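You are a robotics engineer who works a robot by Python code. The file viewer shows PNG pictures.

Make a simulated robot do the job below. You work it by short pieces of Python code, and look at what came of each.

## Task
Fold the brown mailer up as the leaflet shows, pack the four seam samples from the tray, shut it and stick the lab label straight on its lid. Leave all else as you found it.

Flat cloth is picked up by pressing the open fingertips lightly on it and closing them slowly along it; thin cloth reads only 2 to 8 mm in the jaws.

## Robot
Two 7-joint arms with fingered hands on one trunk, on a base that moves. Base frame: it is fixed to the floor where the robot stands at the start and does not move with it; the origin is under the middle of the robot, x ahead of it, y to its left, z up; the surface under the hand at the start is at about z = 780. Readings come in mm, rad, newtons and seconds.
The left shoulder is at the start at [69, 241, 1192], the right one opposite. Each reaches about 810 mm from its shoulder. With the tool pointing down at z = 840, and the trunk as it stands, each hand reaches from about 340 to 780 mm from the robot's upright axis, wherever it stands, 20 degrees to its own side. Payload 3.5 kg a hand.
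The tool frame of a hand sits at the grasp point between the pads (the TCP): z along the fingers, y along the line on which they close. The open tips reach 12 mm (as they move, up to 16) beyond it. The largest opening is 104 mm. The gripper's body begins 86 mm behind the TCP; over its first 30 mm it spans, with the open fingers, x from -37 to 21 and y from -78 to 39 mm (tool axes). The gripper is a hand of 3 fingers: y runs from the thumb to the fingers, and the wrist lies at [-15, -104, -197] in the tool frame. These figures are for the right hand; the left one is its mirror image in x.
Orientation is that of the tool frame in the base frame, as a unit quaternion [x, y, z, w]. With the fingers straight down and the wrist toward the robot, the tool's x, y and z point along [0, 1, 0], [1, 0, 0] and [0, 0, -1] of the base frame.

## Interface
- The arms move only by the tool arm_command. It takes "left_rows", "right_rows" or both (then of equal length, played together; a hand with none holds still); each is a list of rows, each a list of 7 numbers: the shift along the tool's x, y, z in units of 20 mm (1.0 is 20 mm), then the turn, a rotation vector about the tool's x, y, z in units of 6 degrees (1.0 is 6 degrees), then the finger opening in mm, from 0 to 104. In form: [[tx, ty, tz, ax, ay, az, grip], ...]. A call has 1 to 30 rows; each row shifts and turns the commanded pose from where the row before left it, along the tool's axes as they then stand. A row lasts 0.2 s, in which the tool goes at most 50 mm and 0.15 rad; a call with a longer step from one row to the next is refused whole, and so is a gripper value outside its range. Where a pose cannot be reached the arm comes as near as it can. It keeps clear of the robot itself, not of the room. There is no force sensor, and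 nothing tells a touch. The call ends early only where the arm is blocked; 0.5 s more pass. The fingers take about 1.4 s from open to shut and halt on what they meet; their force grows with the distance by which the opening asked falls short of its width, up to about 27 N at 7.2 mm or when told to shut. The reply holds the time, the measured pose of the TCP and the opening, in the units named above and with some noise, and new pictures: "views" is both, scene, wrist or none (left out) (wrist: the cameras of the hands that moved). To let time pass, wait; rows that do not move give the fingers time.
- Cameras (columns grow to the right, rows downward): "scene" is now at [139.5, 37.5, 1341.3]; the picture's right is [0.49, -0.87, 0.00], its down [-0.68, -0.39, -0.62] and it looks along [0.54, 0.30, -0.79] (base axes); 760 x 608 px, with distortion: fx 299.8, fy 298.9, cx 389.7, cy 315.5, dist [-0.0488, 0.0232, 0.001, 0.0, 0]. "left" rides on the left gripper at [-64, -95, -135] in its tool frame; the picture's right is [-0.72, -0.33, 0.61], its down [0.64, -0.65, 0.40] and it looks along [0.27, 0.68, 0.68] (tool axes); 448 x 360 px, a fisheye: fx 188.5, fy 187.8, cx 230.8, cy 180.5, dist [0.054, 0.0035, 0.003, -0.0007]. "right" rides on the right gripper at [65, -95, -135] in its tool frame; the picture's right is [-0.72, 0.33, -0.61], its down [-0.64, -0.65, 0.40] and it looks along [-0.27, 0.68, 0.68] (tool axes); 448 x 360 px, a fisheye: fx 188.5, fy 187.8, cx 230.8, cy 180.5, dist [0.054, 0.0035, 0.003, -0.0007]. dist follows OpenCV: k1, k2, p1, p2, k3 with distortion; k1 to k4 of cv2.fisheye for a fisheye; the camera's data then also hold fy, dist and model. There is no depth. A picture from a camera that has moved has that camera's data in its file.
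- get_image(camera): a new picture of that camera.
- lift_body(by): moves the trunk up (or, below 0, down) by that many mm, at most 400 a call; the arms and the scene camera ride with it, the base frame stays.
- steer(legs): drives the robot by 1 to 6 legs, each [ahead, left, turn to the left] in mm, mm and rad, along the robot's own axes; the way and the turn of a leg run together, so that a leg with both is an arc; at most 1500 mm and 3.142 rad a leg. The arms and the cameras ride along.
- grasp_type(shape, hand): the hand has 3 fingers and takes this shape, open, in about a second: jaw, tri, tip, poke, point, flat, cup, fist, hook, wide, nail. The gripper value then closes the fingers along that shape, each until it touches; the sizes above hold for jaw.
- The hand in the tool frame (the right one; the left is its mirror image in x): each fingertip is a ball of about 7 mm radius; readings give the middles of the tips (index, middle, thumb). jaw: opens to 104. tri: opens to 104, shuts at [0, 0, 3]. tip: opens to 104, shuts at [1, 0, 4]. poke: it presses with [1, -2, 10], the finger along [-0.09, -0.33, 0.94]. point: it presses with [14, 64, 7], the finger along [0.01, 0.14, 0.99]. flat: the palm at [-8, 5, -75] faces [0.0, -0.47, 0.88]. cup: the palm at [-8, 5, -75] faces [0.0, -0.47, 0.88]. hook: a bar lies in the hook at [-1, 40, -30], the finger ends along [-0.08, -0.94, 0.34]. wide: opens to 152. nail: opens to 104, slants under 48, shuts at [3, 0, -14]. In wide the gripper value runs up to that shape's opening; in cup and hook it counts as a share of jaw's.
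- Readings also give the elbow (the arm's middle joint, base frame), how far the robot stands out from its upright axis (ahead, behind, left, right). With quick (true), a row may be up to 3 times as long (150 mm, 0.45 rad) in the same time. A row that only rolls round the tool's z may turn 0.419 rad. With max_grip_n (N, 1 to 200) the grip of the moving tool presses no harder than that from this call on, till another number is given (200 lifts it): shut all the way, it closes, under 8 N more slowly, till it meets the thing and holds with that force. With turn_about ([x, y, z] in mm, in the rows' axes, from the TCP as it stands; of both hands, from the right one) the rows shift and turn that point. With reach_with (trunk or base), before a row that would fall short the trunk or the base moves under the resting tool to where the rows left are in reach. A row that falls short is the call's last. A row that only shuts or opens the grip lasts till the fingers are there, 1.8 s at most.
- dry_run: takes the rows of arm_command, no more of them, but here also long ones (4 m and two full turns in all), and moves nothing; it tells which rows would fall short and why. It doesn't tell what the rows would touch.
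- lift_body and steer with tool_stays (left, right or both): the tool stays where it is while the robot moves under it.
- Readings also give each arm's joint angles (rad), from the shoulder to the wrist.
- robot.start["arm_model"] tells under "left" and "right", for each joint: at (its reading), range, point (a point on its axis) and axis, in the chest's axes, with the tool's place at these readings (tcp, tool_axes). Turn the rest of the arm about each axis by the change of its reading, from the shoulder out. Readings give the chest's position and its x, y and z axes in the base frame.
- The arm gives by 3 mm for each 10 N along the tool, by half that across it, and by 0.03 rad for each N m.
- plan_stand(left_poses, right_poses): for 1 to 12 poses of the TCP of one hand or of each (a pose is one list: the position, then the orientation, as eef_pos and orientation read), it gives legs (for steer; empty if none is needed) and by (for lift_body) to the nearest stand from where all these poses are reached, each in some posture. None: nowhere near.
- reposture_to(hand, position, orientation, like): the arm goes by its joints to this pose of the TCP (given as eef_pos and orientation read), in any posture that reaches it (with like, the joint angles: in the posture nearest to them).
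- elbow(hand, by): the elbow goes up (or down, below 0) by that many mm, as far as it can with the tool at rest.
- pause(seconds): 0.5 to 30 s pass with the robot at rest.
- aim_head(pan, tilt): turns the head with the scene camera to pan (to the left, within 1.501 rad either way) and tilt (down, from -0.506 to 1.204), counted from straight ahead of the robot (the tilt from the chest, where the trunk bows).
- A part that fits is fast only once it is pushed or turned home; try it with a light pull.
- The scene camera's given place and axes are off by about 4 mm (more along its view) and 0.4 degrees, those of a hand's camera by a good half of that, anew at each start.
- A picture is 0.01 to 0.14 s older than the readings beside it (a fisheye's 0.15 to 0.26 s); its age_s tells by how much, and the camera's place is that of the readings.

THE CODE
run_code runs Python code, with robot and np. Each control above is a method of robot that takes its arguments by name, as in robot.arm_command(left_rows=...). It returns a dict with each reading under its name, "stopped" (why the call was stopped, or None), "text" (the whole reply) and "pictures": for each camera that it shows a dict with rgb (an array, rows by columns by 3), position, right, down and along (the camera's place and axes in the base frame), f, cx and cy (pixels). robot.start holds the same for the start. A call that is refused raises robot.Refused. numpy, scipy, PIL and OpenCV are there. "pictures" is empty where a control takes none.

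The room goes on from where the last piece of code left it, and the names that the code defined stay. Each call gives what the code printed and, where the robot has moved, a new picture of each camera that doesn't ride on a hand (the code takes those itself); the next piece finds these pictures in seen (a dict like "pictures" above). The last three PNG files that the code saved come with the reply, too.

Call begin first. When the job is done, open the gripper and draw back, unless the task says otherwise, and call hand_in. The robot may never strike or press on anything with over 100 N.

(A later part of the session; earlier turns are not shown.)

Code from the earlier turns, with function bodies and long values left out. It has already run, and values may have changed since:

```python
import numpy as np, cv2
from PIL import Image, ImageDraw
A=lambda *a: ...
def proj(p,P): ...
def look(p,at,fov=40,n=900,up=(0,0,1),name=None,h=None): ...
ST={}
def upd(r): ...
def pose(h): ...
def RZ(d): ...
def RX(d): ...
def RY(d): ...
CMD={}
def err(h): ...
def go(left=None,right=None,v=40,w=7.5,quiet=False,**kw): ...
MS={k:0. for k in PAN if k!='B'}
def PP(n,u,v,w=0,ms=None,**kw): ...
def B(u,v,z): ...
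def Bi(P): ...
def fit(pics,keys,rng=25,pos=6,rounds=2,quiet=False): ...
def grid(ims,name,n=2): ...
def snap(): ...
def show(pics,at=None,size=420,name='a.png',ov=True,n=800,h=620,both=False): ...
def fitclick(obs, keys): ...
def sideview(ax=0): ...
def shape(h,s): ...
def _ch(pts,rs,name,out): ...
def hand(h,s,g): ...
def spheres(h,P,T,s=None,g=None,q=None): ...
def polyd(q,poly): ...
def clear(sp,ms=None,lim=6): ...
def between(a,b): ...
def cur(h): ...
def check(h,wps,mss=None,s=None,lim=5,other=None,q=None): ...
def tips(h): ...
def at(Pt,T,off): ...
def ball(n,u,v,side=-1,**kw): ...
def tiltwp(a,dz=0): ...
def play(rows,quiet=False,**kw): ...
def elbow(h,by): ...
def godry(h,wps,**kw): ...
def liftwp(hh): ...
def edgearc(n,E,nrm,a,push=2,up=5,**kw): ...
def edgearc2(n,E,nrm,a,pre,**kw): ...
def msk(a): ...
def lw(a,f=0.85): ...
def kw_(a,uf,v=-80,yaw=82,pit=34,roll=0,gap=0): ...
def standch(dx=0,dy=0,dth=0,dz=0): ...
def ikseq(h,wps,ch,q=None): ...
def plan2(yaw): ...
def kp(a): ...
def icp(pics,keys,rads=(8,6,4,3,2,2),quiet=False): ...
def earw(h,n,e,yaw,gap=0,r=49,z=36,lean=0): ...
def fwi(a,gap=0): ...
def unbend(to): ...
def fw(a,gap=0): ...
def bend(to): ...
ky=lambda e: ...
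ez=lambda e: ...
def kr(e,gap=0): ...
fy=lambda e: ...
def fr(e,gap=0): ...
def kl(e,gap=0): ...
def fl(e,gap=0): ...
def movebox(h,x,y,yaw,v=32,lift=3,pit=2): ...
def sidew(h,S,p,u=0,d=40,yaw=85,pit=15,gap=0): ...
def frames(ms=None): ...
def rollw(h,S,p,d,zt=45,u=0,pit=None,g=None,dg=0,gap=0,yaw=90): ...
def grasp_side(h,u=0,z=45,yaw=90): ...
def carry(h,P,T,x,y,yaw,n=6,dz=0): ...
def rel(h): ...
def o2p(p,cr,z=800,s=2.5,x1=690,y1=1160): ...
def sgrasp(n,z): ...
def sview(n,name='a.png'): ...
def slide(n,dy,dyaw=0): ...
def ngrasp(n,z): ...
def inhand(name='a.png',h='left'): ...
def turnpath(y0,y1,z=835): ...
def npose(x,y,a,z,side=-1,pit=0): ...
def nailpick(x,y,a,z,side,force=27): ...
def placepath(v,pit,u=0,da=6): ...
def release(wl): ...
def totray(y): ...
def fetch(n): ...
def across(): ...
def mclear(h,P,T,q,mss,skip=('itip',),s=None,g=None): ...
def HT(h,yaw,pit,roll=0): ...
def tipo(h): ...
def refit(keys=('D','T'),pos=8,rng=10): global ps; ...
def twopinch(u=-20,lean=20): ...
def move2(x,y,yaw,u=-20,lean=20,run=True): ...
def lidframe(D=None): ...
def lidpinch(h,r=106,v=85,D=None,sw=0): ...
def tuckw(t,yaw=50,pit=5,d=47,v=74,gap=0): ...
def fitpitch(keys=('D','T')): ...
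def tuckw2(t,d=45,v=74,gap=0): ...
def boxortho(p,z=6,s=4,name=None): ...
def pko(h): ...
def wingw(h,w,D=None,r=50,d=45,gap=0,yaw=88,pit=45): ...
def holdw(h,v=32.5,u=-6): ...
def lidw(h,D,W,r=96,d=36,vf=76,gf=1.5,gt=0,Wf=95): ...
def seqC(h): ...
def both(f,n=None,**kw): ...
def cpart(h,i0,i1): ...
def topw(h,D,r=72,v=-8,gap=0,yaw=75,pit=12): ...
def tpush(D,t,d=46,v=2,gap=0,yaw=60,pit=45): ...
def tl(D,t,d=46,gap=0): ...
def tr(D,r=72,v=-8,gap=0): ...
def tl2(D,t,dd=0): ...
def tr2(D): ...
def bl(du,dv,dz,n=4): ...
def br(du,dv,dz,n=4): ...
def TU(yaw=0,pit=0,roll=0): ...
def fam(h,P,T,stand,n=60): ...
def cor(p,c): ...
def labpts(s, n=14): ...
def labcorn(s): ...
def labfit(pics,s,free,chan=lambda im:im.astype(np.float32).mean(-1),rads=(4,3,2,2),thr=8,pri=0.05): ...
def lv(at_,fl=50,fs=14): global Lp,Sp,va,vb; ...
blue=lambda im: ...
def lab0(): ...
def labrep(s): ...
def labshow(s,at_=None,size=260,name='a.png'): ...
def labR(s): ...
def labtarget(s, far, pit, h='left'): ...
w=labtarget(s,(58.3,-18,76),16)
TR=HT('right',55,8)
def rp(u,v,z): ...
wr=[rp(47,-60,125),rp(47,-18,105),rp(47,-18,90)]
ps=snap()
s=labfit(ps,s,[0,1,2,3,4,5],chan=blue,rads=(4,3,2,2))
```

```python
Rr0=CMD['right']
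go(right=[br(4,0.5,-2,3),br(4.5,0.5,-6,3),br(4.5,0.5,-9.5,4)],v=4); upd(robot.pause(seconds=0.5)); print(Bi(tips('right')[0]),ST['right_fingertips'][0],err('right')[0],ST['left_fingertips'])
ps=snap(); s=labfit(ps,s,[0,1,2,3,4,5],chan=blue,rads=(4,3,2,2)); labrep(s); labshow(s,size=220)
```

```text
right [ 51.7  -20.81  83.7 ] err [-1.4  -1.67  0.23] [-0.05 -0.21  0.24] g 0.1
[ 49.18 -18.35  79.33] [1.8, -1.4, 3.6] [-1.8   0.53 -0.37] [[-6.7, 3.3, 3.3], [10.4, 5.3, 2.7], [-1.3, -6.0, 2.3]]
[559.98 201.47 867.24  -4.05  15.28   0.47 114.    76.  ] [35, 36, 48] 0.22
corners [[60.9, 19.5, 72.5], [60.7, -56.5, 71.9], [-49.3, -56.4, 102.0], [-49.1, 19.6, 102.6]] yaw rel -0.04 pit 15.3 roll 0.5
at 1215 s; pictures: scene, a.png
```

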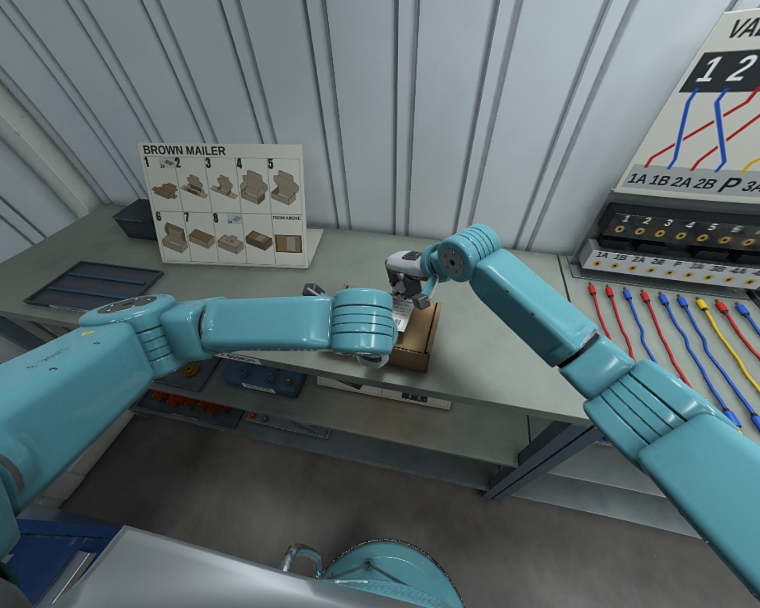

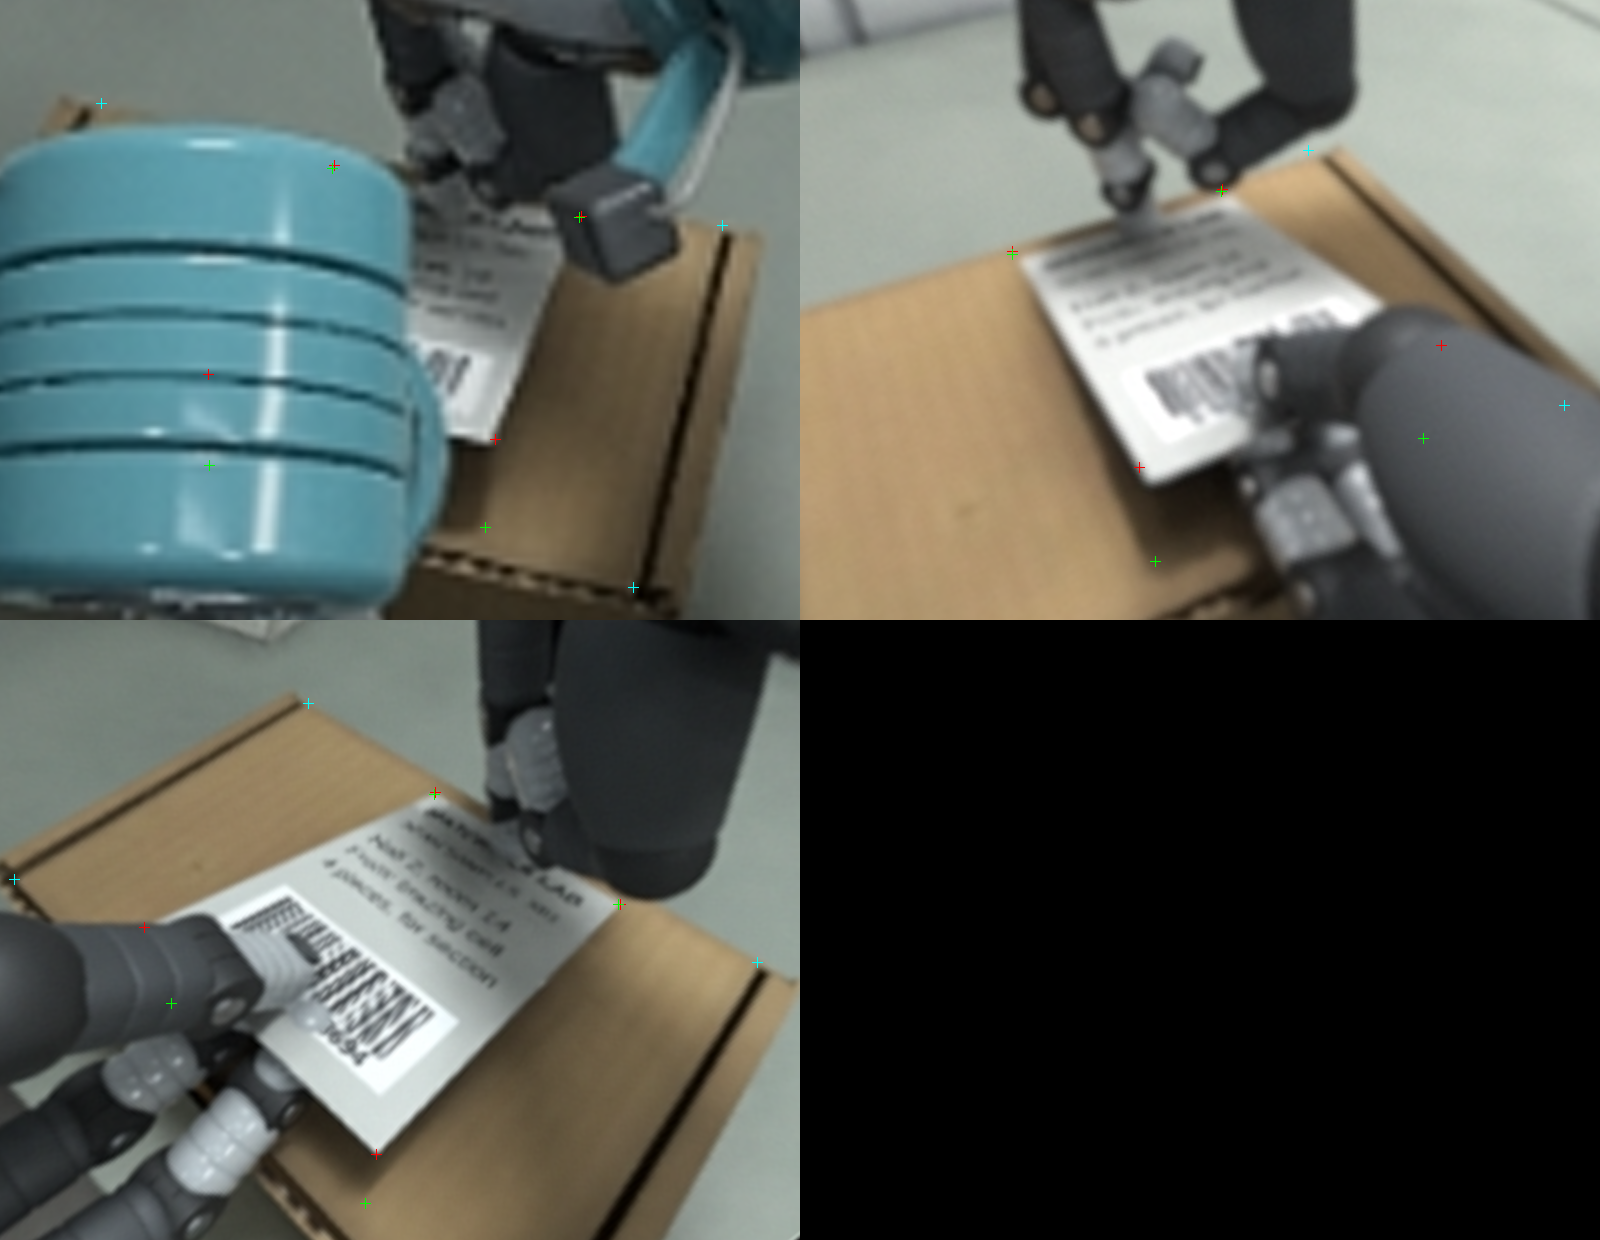

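```python
Rr0=CMD['right']
go(right=[br(0,0,-2.5,4)],v=4); upd(robot.pause(seconds=0.5)); print(Bi(tips('right')[0]),ST['right_fingertips'][0],err('right')[0],ST['left_fingertips'])
ps=snap(); s=labfit(ps,s,[0,1,2,3,4,5],chan=blue,rads=(4,3,2,2)); labrep(s); labshow(None,at_=B(35,-18,78),size=130)
```

```text
right [ 53.26 -18.7   83.5 ] err [0.3  0.33 2.53] [ 0.02 -0.36  0.34] g 0.1
[ 53.53 -14.18  80.96] [2.4, 3.0, 3.3] [0.6  0.63 2.83] [[-6.7, 3.3, 3.3], [10.4, 5.3, 2.7], [-1.3, -6.0, 2.3]]
[558.68 201.34 866.97  -4.03  15.44   0.11 114.    76.  ] [28, 37, 45] 0.2
corners [[59.5, 19.3, 71.9], [59.4, -56.7, 71.7], [-50.5, -56.6, 102.1], [-50.4, 19.4, 102.2]] yaw rel -0.02 pit 15.4 roll 0.1
at 1218 s; pictures: scene, a.png
```

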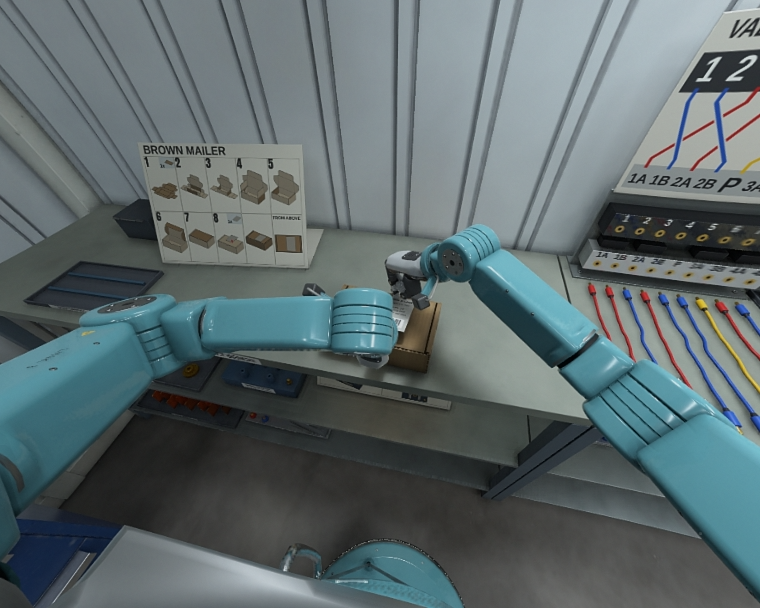

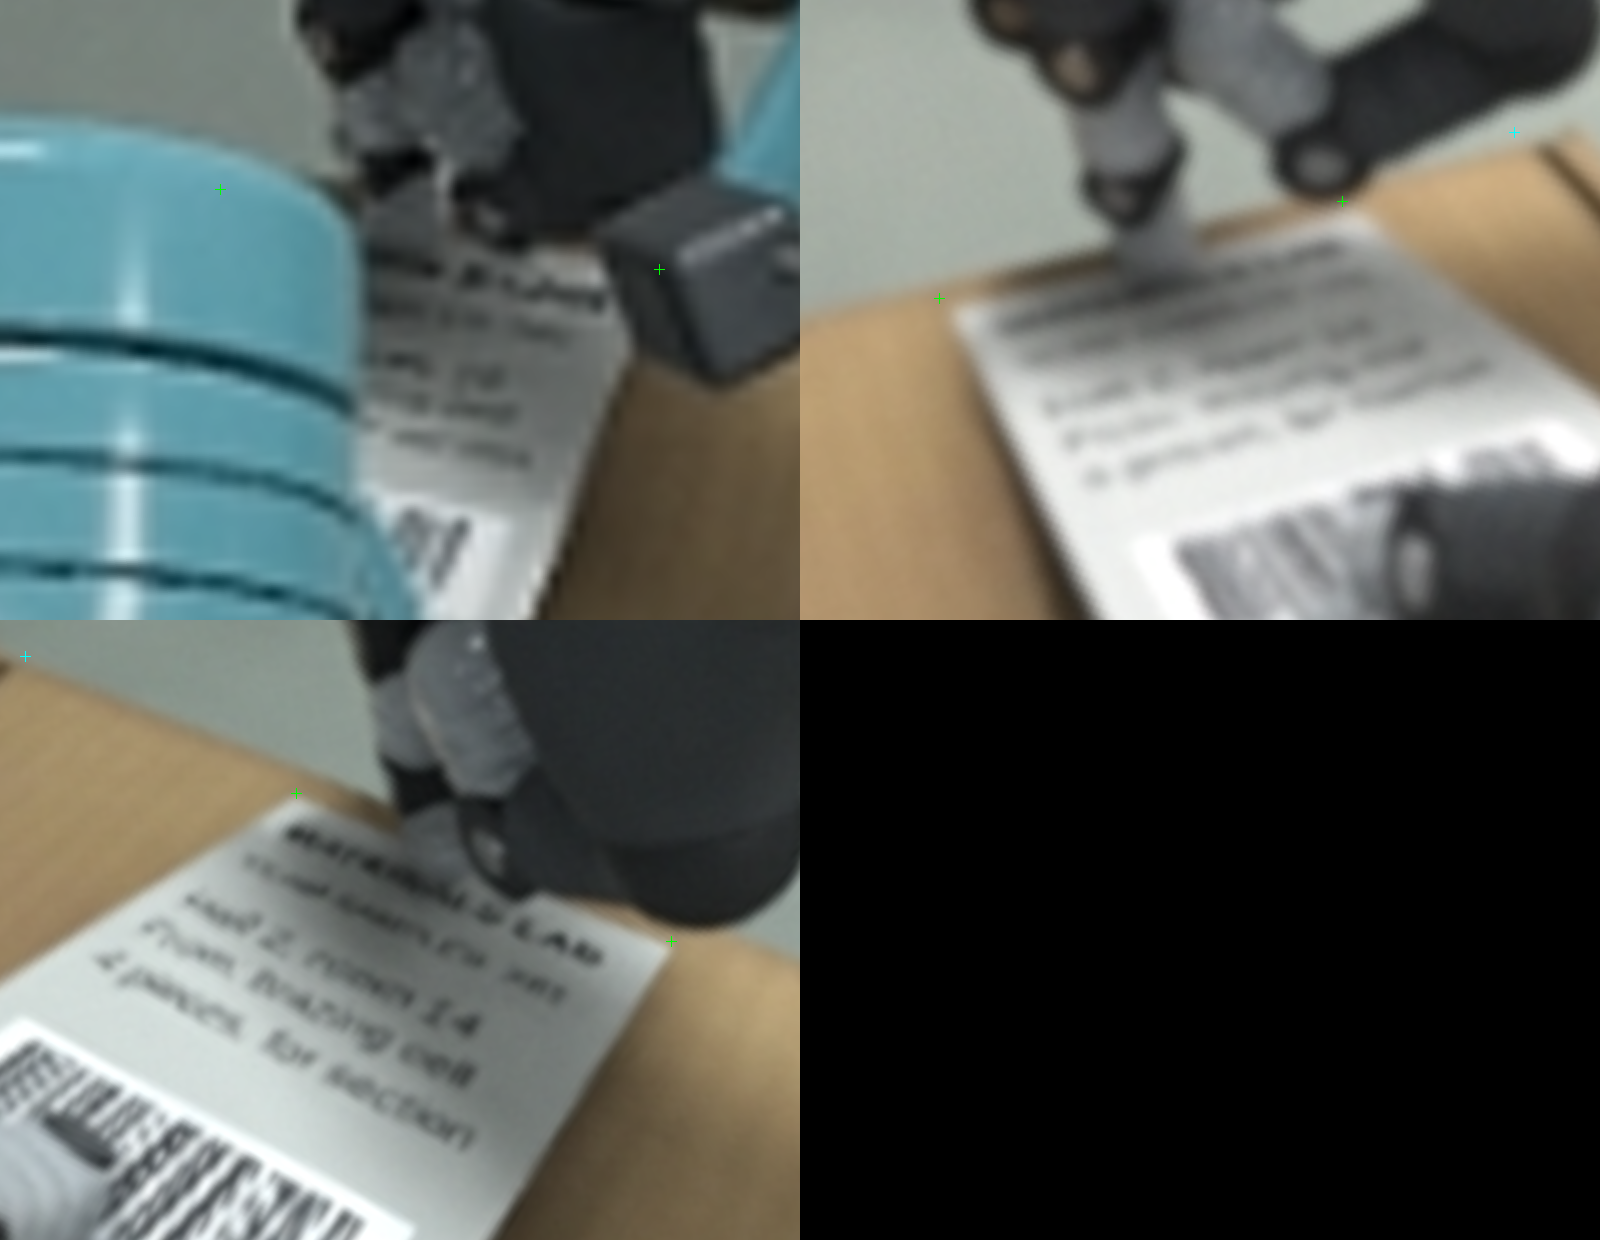

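```python
L0=CMD['left']
go(left=[bl(0,0,1.5,2)[:2]+(5,3),bl(0,0,3,2)[:2]+(11,3)],v=4); upd(robot.pause(seconds=0.6)); print(Bi(tips('left')),Bi(tips('right')[0]),err('right')[0])
ps=snap(); s=labfit(ps,s,[0,1,2,3,4,5],chan=blue,rads=(4,3,2,2)); labrep(s); labshow(s,size=200)
```

```text
left [-41.2  -12.59 102.  ] err [-0.07  0.05  0.84] [ 0.1  -0.19 -0.09] g 10.7
[[-42.46  -5.42  92.42]
 [-41.92 -22.79  91.21]
 [-35.73 -12.37 110.44]] [ 50.39 -18.35  80.3 ] [-0.    0.23  2.33]
[558.25 201.51 866.05  -4.13  14.44   0.22 114.    76.  ] [29, 36, 47] 0.26
corners [[59.4, 19.4, 72.0], [59.2, -56.6, 71.7], [-51.2, -56.4, 100.1], [-51.0, 19.6, 100.4]] yaw rel -0.11 pit 14.4 roll 0.2
at 1221 s; pictures: scene, a.png
```

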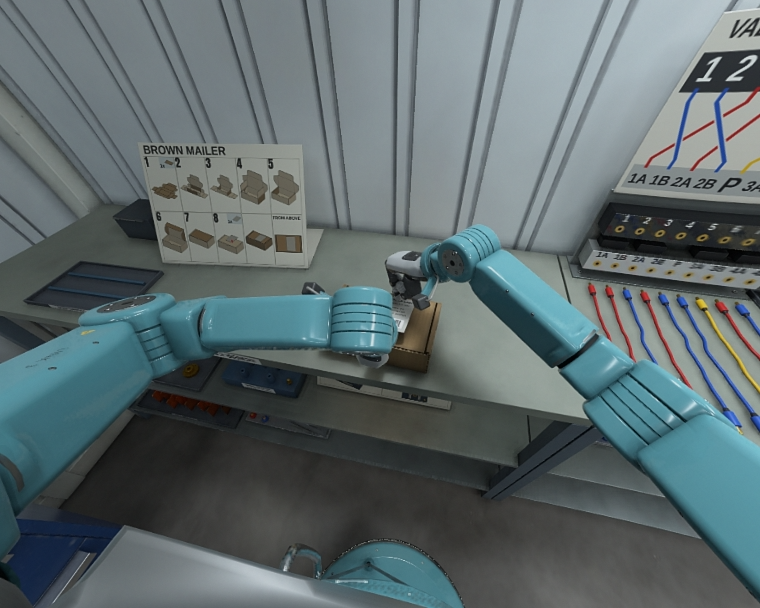

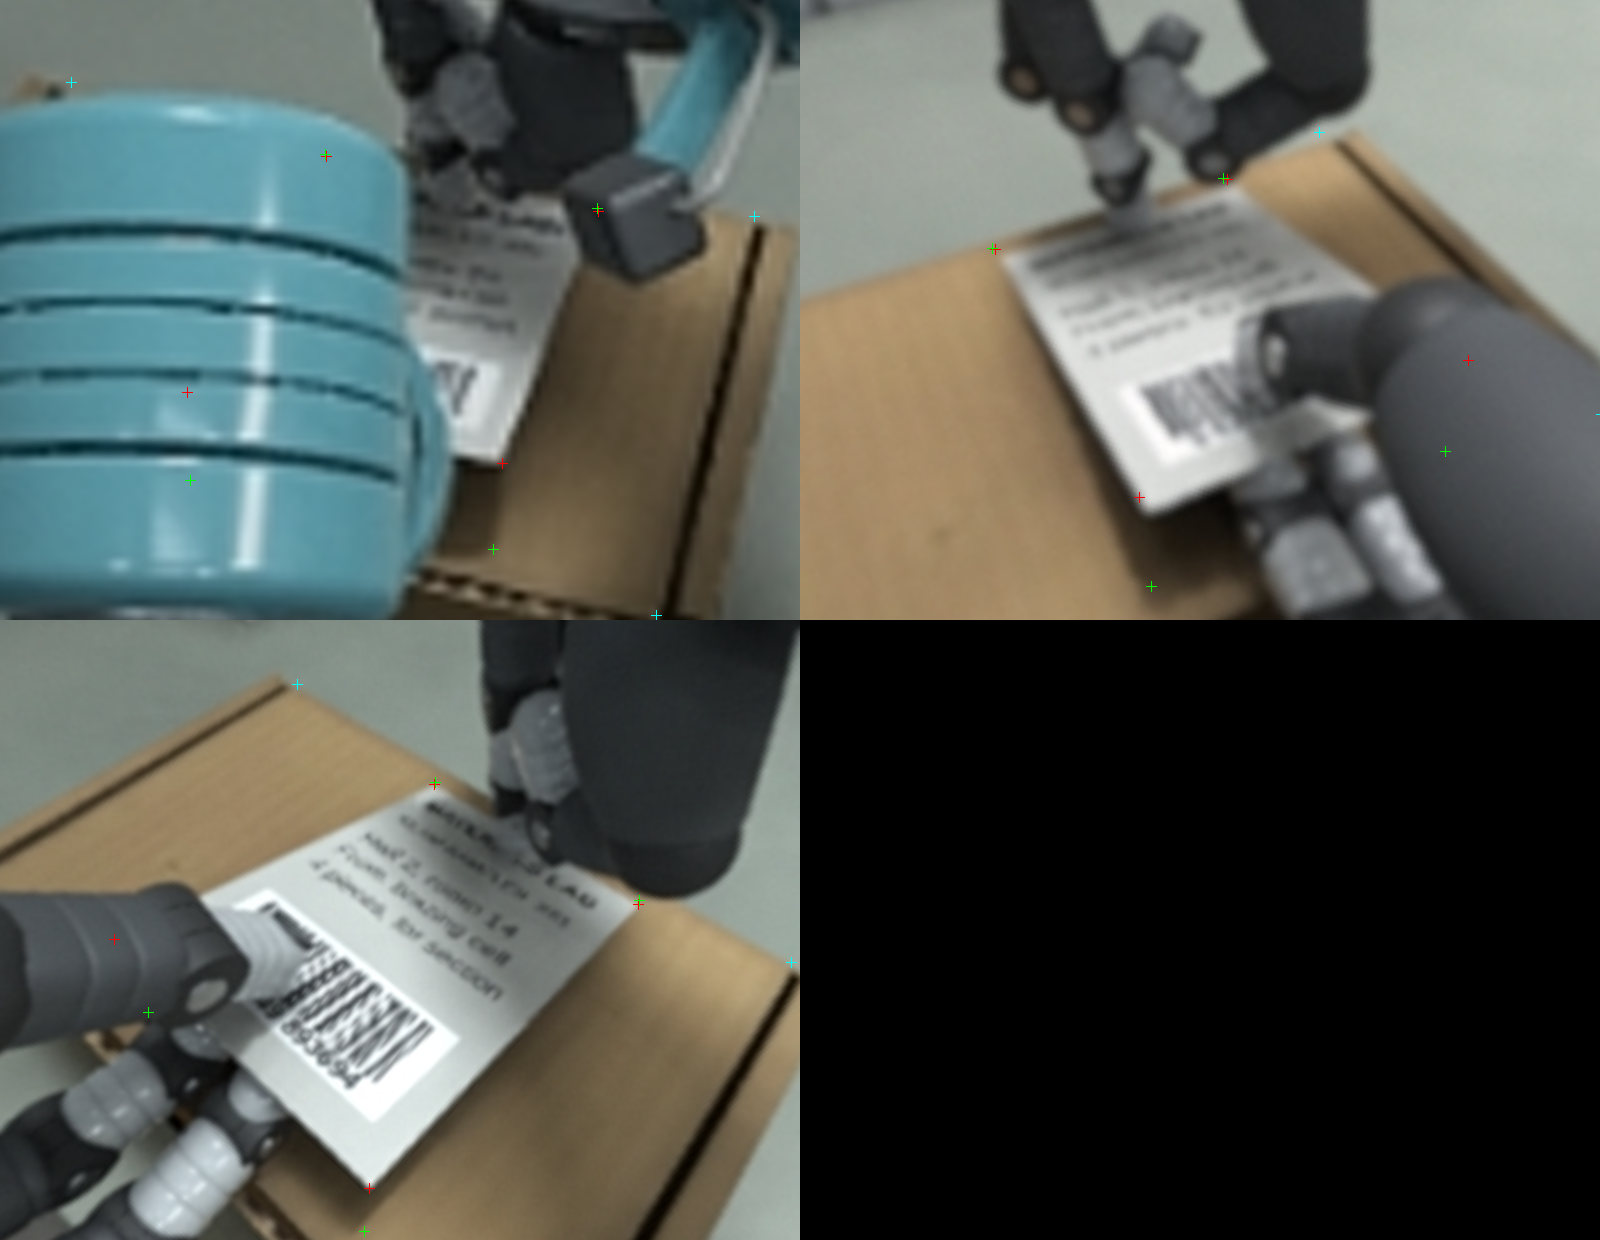

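```python
L0=CMD['left']
wl=[bl(-6,0,-1,4),bl(-12,0,-3,4),bl(-18,0,-5,4),bl(-24,0,-6,4),bl(-34,0,-6,4)]
check('left',wl,lim=6)
go(left=wl[:2],v=4)
ps=snap(); s=labfit(ps,s,[0,1,2,3,4,5],chan=blue,rads=(5,4,3,2,2)); labrep(s); labshow(s,size=200)
```

```text
0  {'middle-F': 4.5, 'mtip-F': 5.6, 'middle-D': 5.8, 'mtip-D': 5.8, 'middle-T': 5.8, 'mtip-T': 5.8} (44.7, 'wrist', 'cam')
1  {'middle-F': 3.4, 'mtip-F': 3.4, 'mtip-D': 5.6, 'mtip-T': 5.6} (49.9, 'wrist', 'cam')
2  {'middle-F': 4.2, 'mtip-F': 3.2, 'mtip-D': 5.4, 'mtip-T': 5.4} (55.2, 'wrist', 'cam')
3  {'mtip-F': 3.9} (60.6, 'wrist', 'cam')
4  {} (66.5, 'thumb', 'cam')
left [-55.08 -13.46  98.4 ] err [-2.   -0.69  0.24] [ 0.12 -0.08  0.02] g 9.9
[557.06 201.87 862.93  -4.44  11.77  -1.36 114.    76.  ] [34, 41, 39] 0.25
corners [[58.8, 19.3, 70.4], [58.6, -56.7, 72.2], [-53.0, -55.8, 95.4], [-52.8, 20.2, 93.7]] yaw rel -0.43 pit 11.8 roll -1.4
at 1224 s; pictures: scene, a.png
```

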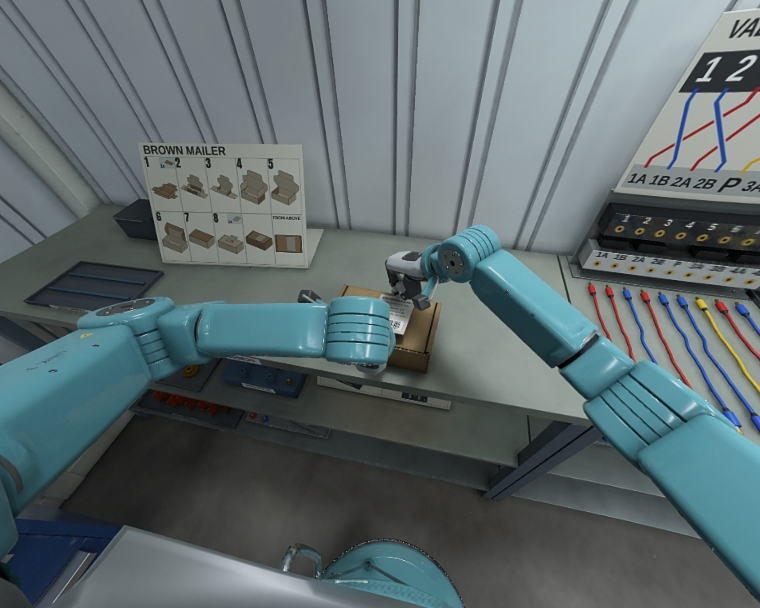

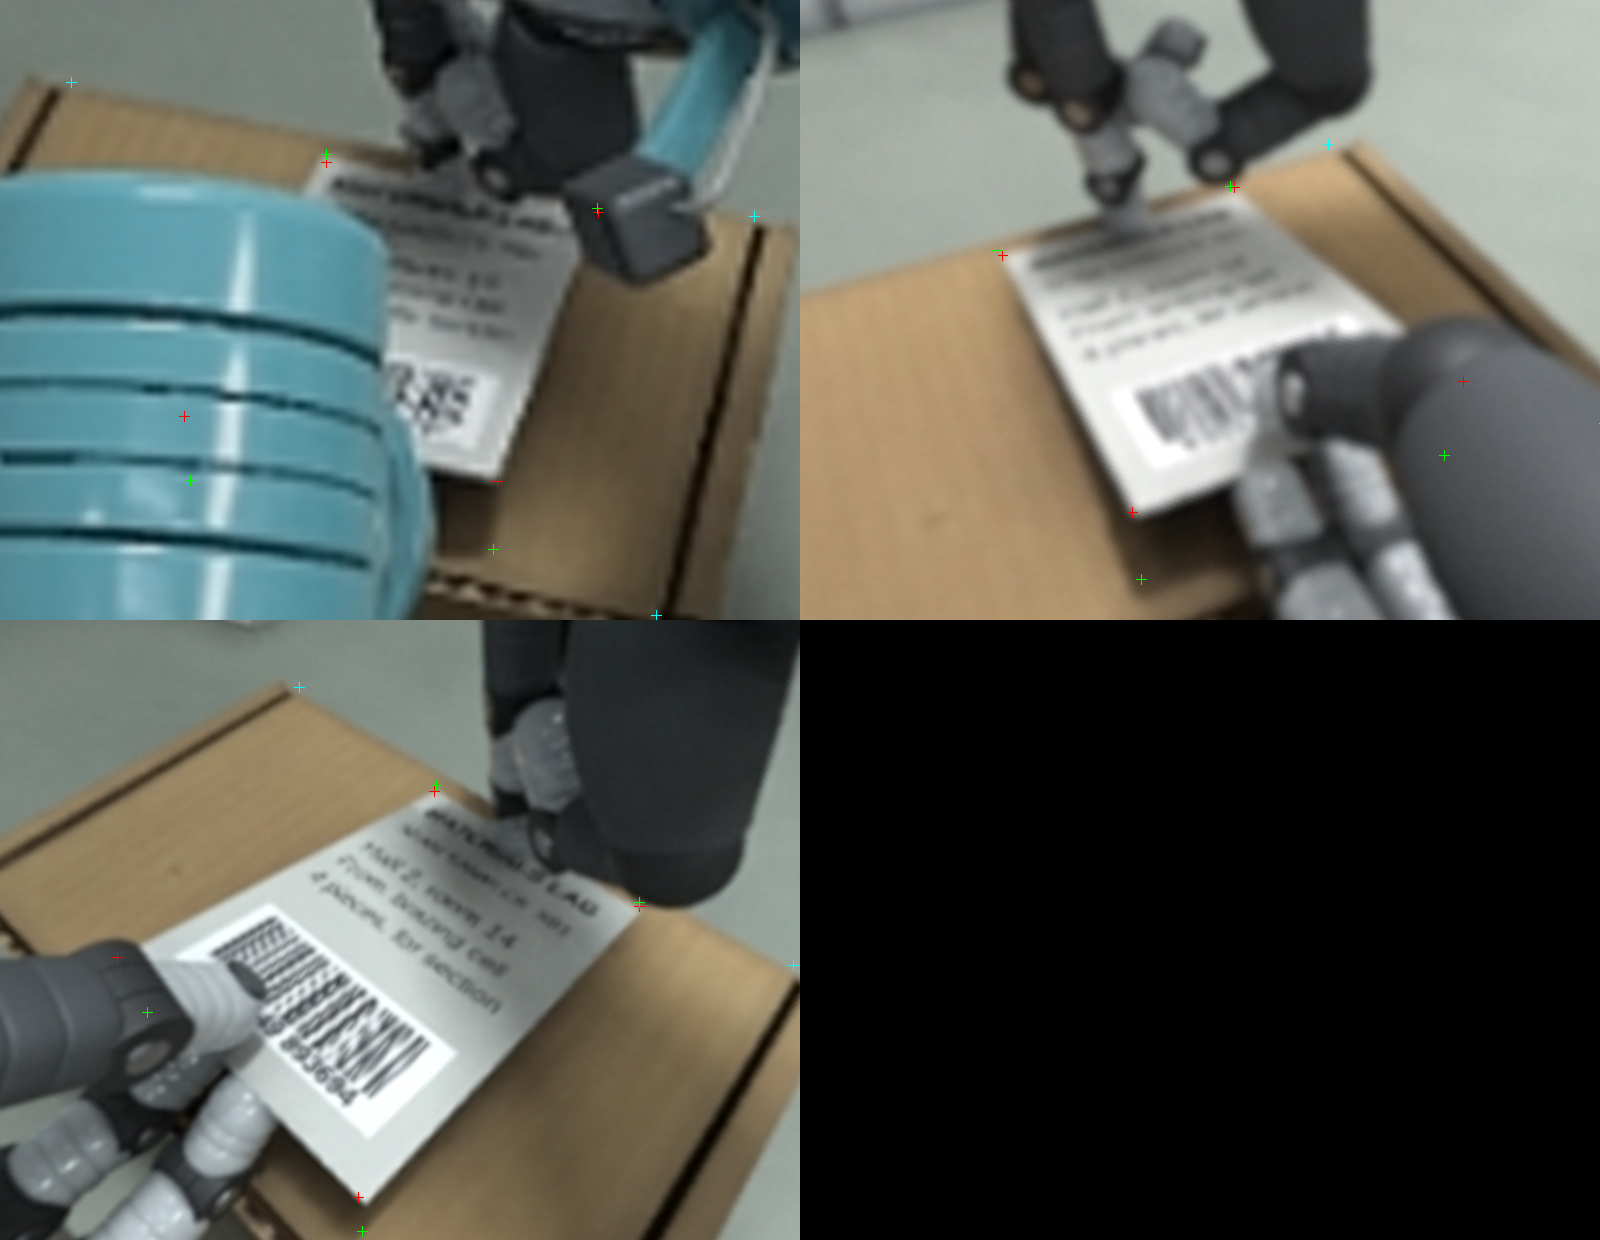

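```python
go(left=wl[2:],v=4); upd(robot.pause(seconds=0.5))
s=np.r_[B(1.5,-18.3,70.5),MS['yaw'],-1,0,114,76]
ps=snap(); s=labfit(ps,s,[0,1,2,3,4,5],chan=blue,rads=(5,4,3,2,2)); labrep(s); labshow(s,size=240); print(Bi(tips('right')[0]),err('right')[0])
```

```text
left [-75.54 -13.19  96.2 ] err [-0.45 -0.53  1.04] [ 0.12 -0.08  0.02] g 10.8
[555.6  200.46 850.81  -3.96  -2.06  -0.44 114.    76.  ] [40, 45, 51] 0.22
corners [[58.4, 18.3, 72.6], [58.5, -57.7, 73.2], [-55.4, -57.8, 69.1], [-55.5, 18.2, 68.5]] yaw rel 0.05 pit -2.1 roll -0.4
[ 52.46 -15.85  78.49] [-0.4  -0.57  1.03]
at 1228 s; pictures: scene, a.png
```

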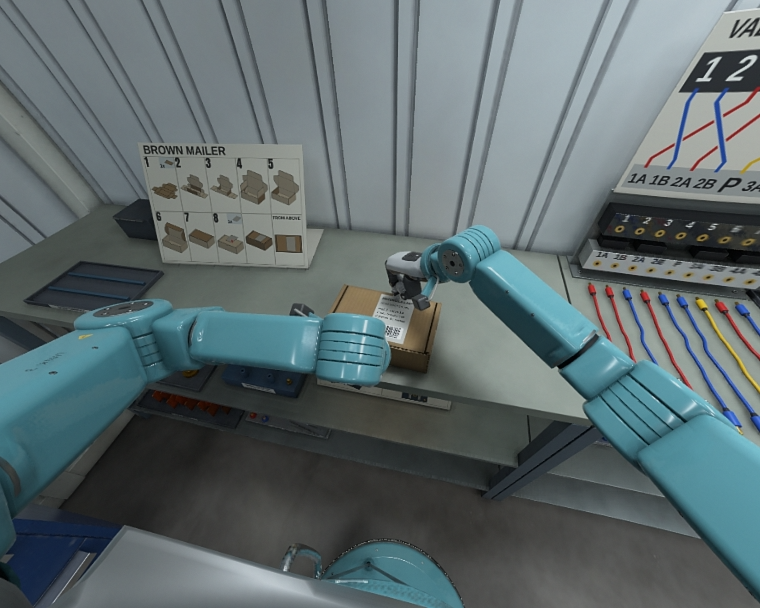

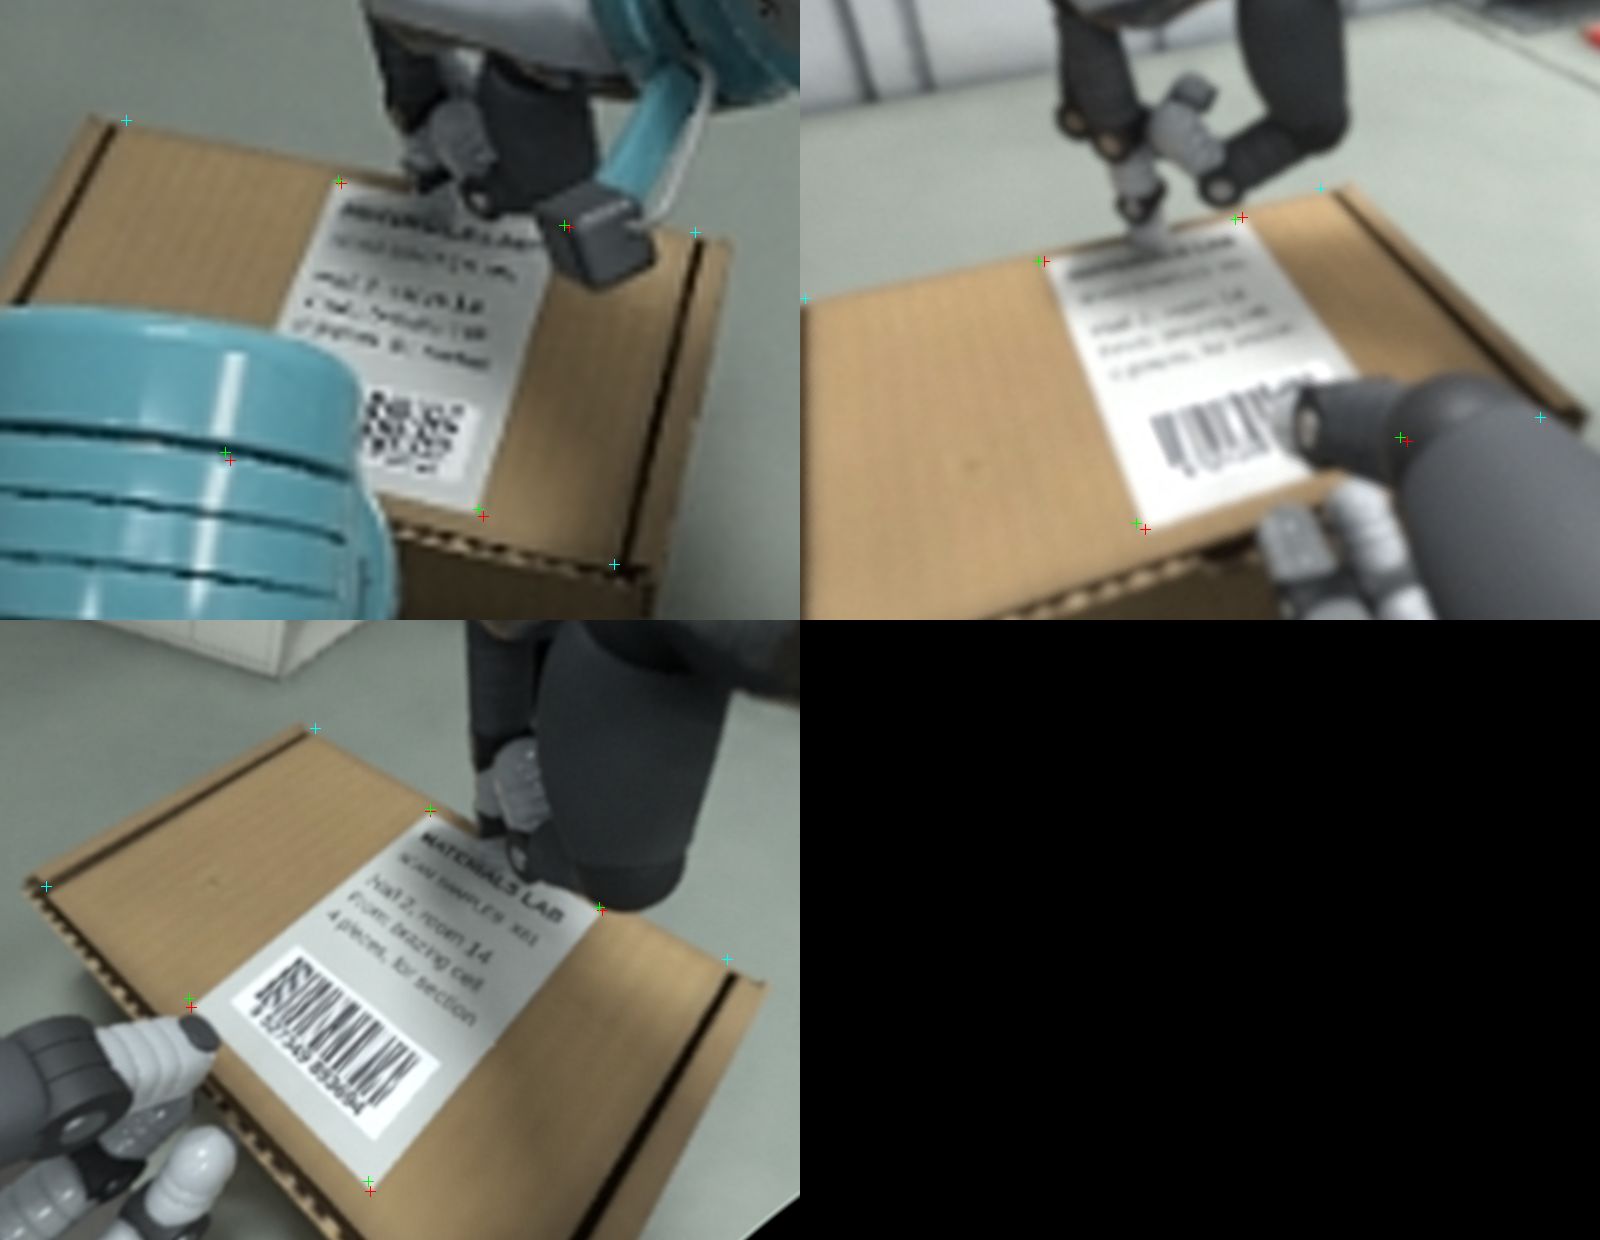

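```python
L0=CMD['left']
wl=[bl(-8,0,15,3),(B(-75,60,140),L0[1],30),(B(-60,200,170),L0[1],50)]
check('left',wl,lim=15); godry('left',wl,v=20)
def press(u,v,depth=3,hold=1.0,zs=None):
    z0=(70.5+0.03*u if zs is None else zs)+7.6
    go(right=[rp(u,v,z0+10)],v=12,quiet=True); e=err('right')[0]
    w=lambda z:(rp(u,v,z)[0]-e,TR,None,3)
    go(right=[w(z0+2),w(z0-depth)],v=4,quiet=True); upd(robot.pause(seconds=hold))
    print((u,v),'tip',Bi(tips('right')[0]),'give',(err('right')[0]-e).round(1),ST['right_fingertips'][0])
    go(right=[w(z0+2),w(z0+10)],v=4,quiet=True)
Rr0=CMD['right']; go(right=[br(0,0,-1.5,3)],v=4); upd(robot.pause(seconds=1)); go(right=[br(0,0,4,3),br(0,0,12,3)],v=4)
press(25,-19); press(1,-19)
ps=snap(); s=labfit(ps,s,[0,1,2,3,4,5],chan=blue,rads=(3,2,2)); labrep(s); labshow(s,size=260)
```

```text
0  {} (61.3, 'thumb', 'cam')
1  {} (109.1, 'thumb', 'cam')
2  {} (206.5, 'ttip', 'palm')
left [-60.18 199.4  170.6 ] err [-0.22 -0.58  0.6 ] [ 0.05 -0.15 -0.02] g 47.6
right [ 52.24 -19.87  81.9 ] err [-0.8  -0.77  2.43] [ 0.13 -0.39  0.24] g 0.1
right [ 52.6  -19.34  92.8 ] err [-0.4  -0.27 -0.17] [-0.26 -0.13  0.23] g 0.1
(25, -19) tip [ 24.94 -20.08  77.09] give [-0.2  0.2  1.7] [1.3, -1.0, 3.3]
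(1, -19) tip [  3.09 -17.93  76.11] give [1.7 0.5 1.2] [2.0, 0.6, 3.3]
[554.08 202.2  850.22  -3.55  -0.34  -0.32 114.    76.  ] [41, 54, 38] 0.28
corners [[56.6, 20.3, 70.3], [57.2, -55.7, 70.8], [-56.8, -56.6, 70.1], [-57.4, 19.4, 69.7]] yaw rel 0.47 pit -0.3 roll -0.3
at 1245 s; pictures: scene, a.png
```

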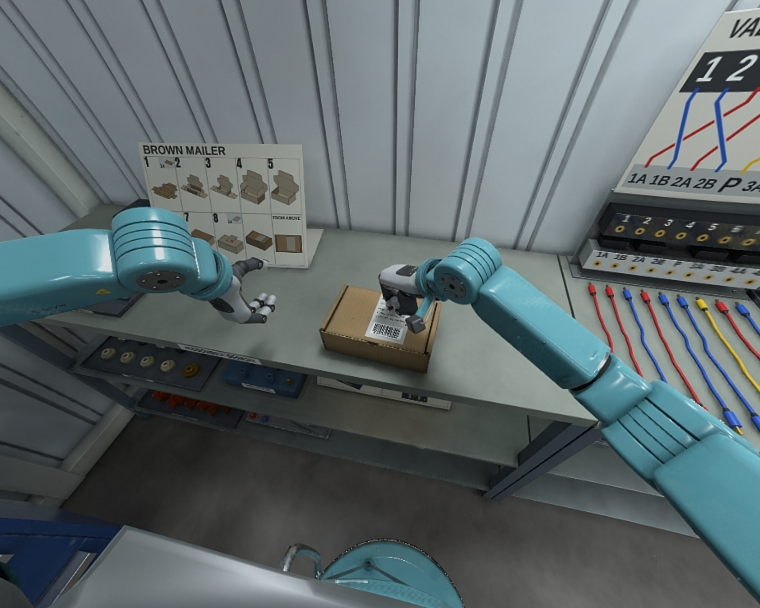

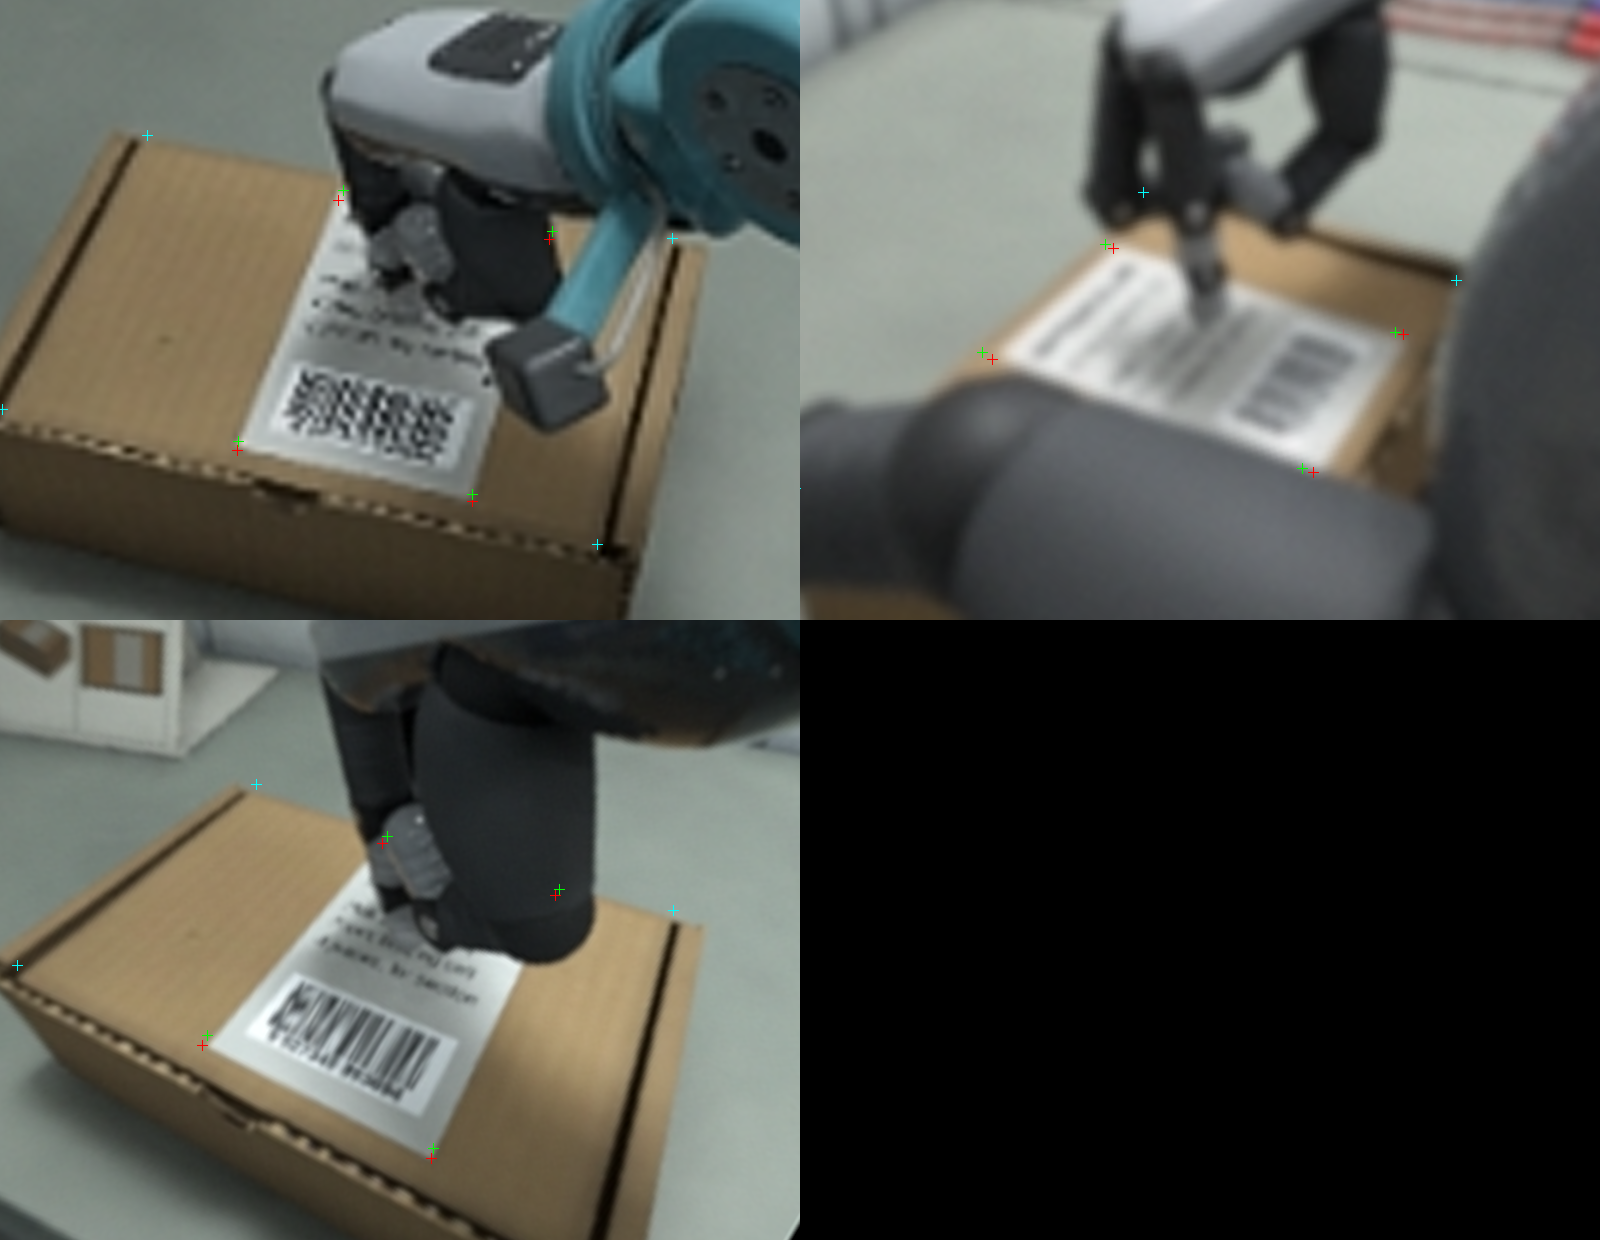

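```python
press(45,8,depth=3.5); press(45,-46,depth=3.5); press(-22,-19,depth=3.5,zs=68.5); press(-43,-19,depth=3.5,zs=67.5)
ps=snap(); labshow(None,size=260)
```

```text
(45, 8) tip [46.11  6.66 77.71] give [ 1.3 -0.6  1.6] [1.8, -0.8, 2.7]
(45, -46) tip [ 46.53 -44.47  77.82] give [1.8 1.3 1.9] [2.3, 0.0, 3.0]
(-22, -19) tip [-23.4  -18.75  75.39] give [-0.9  0.2  3.6] [2.6, -0.3, 3.8]
(-43, -19) tip [-45.23 -19.08  74.49] give [-1.7 -0.1  3.7] [2.6, -0.3, 3.8]
at 1267 s; pictures: scene, a.png
```

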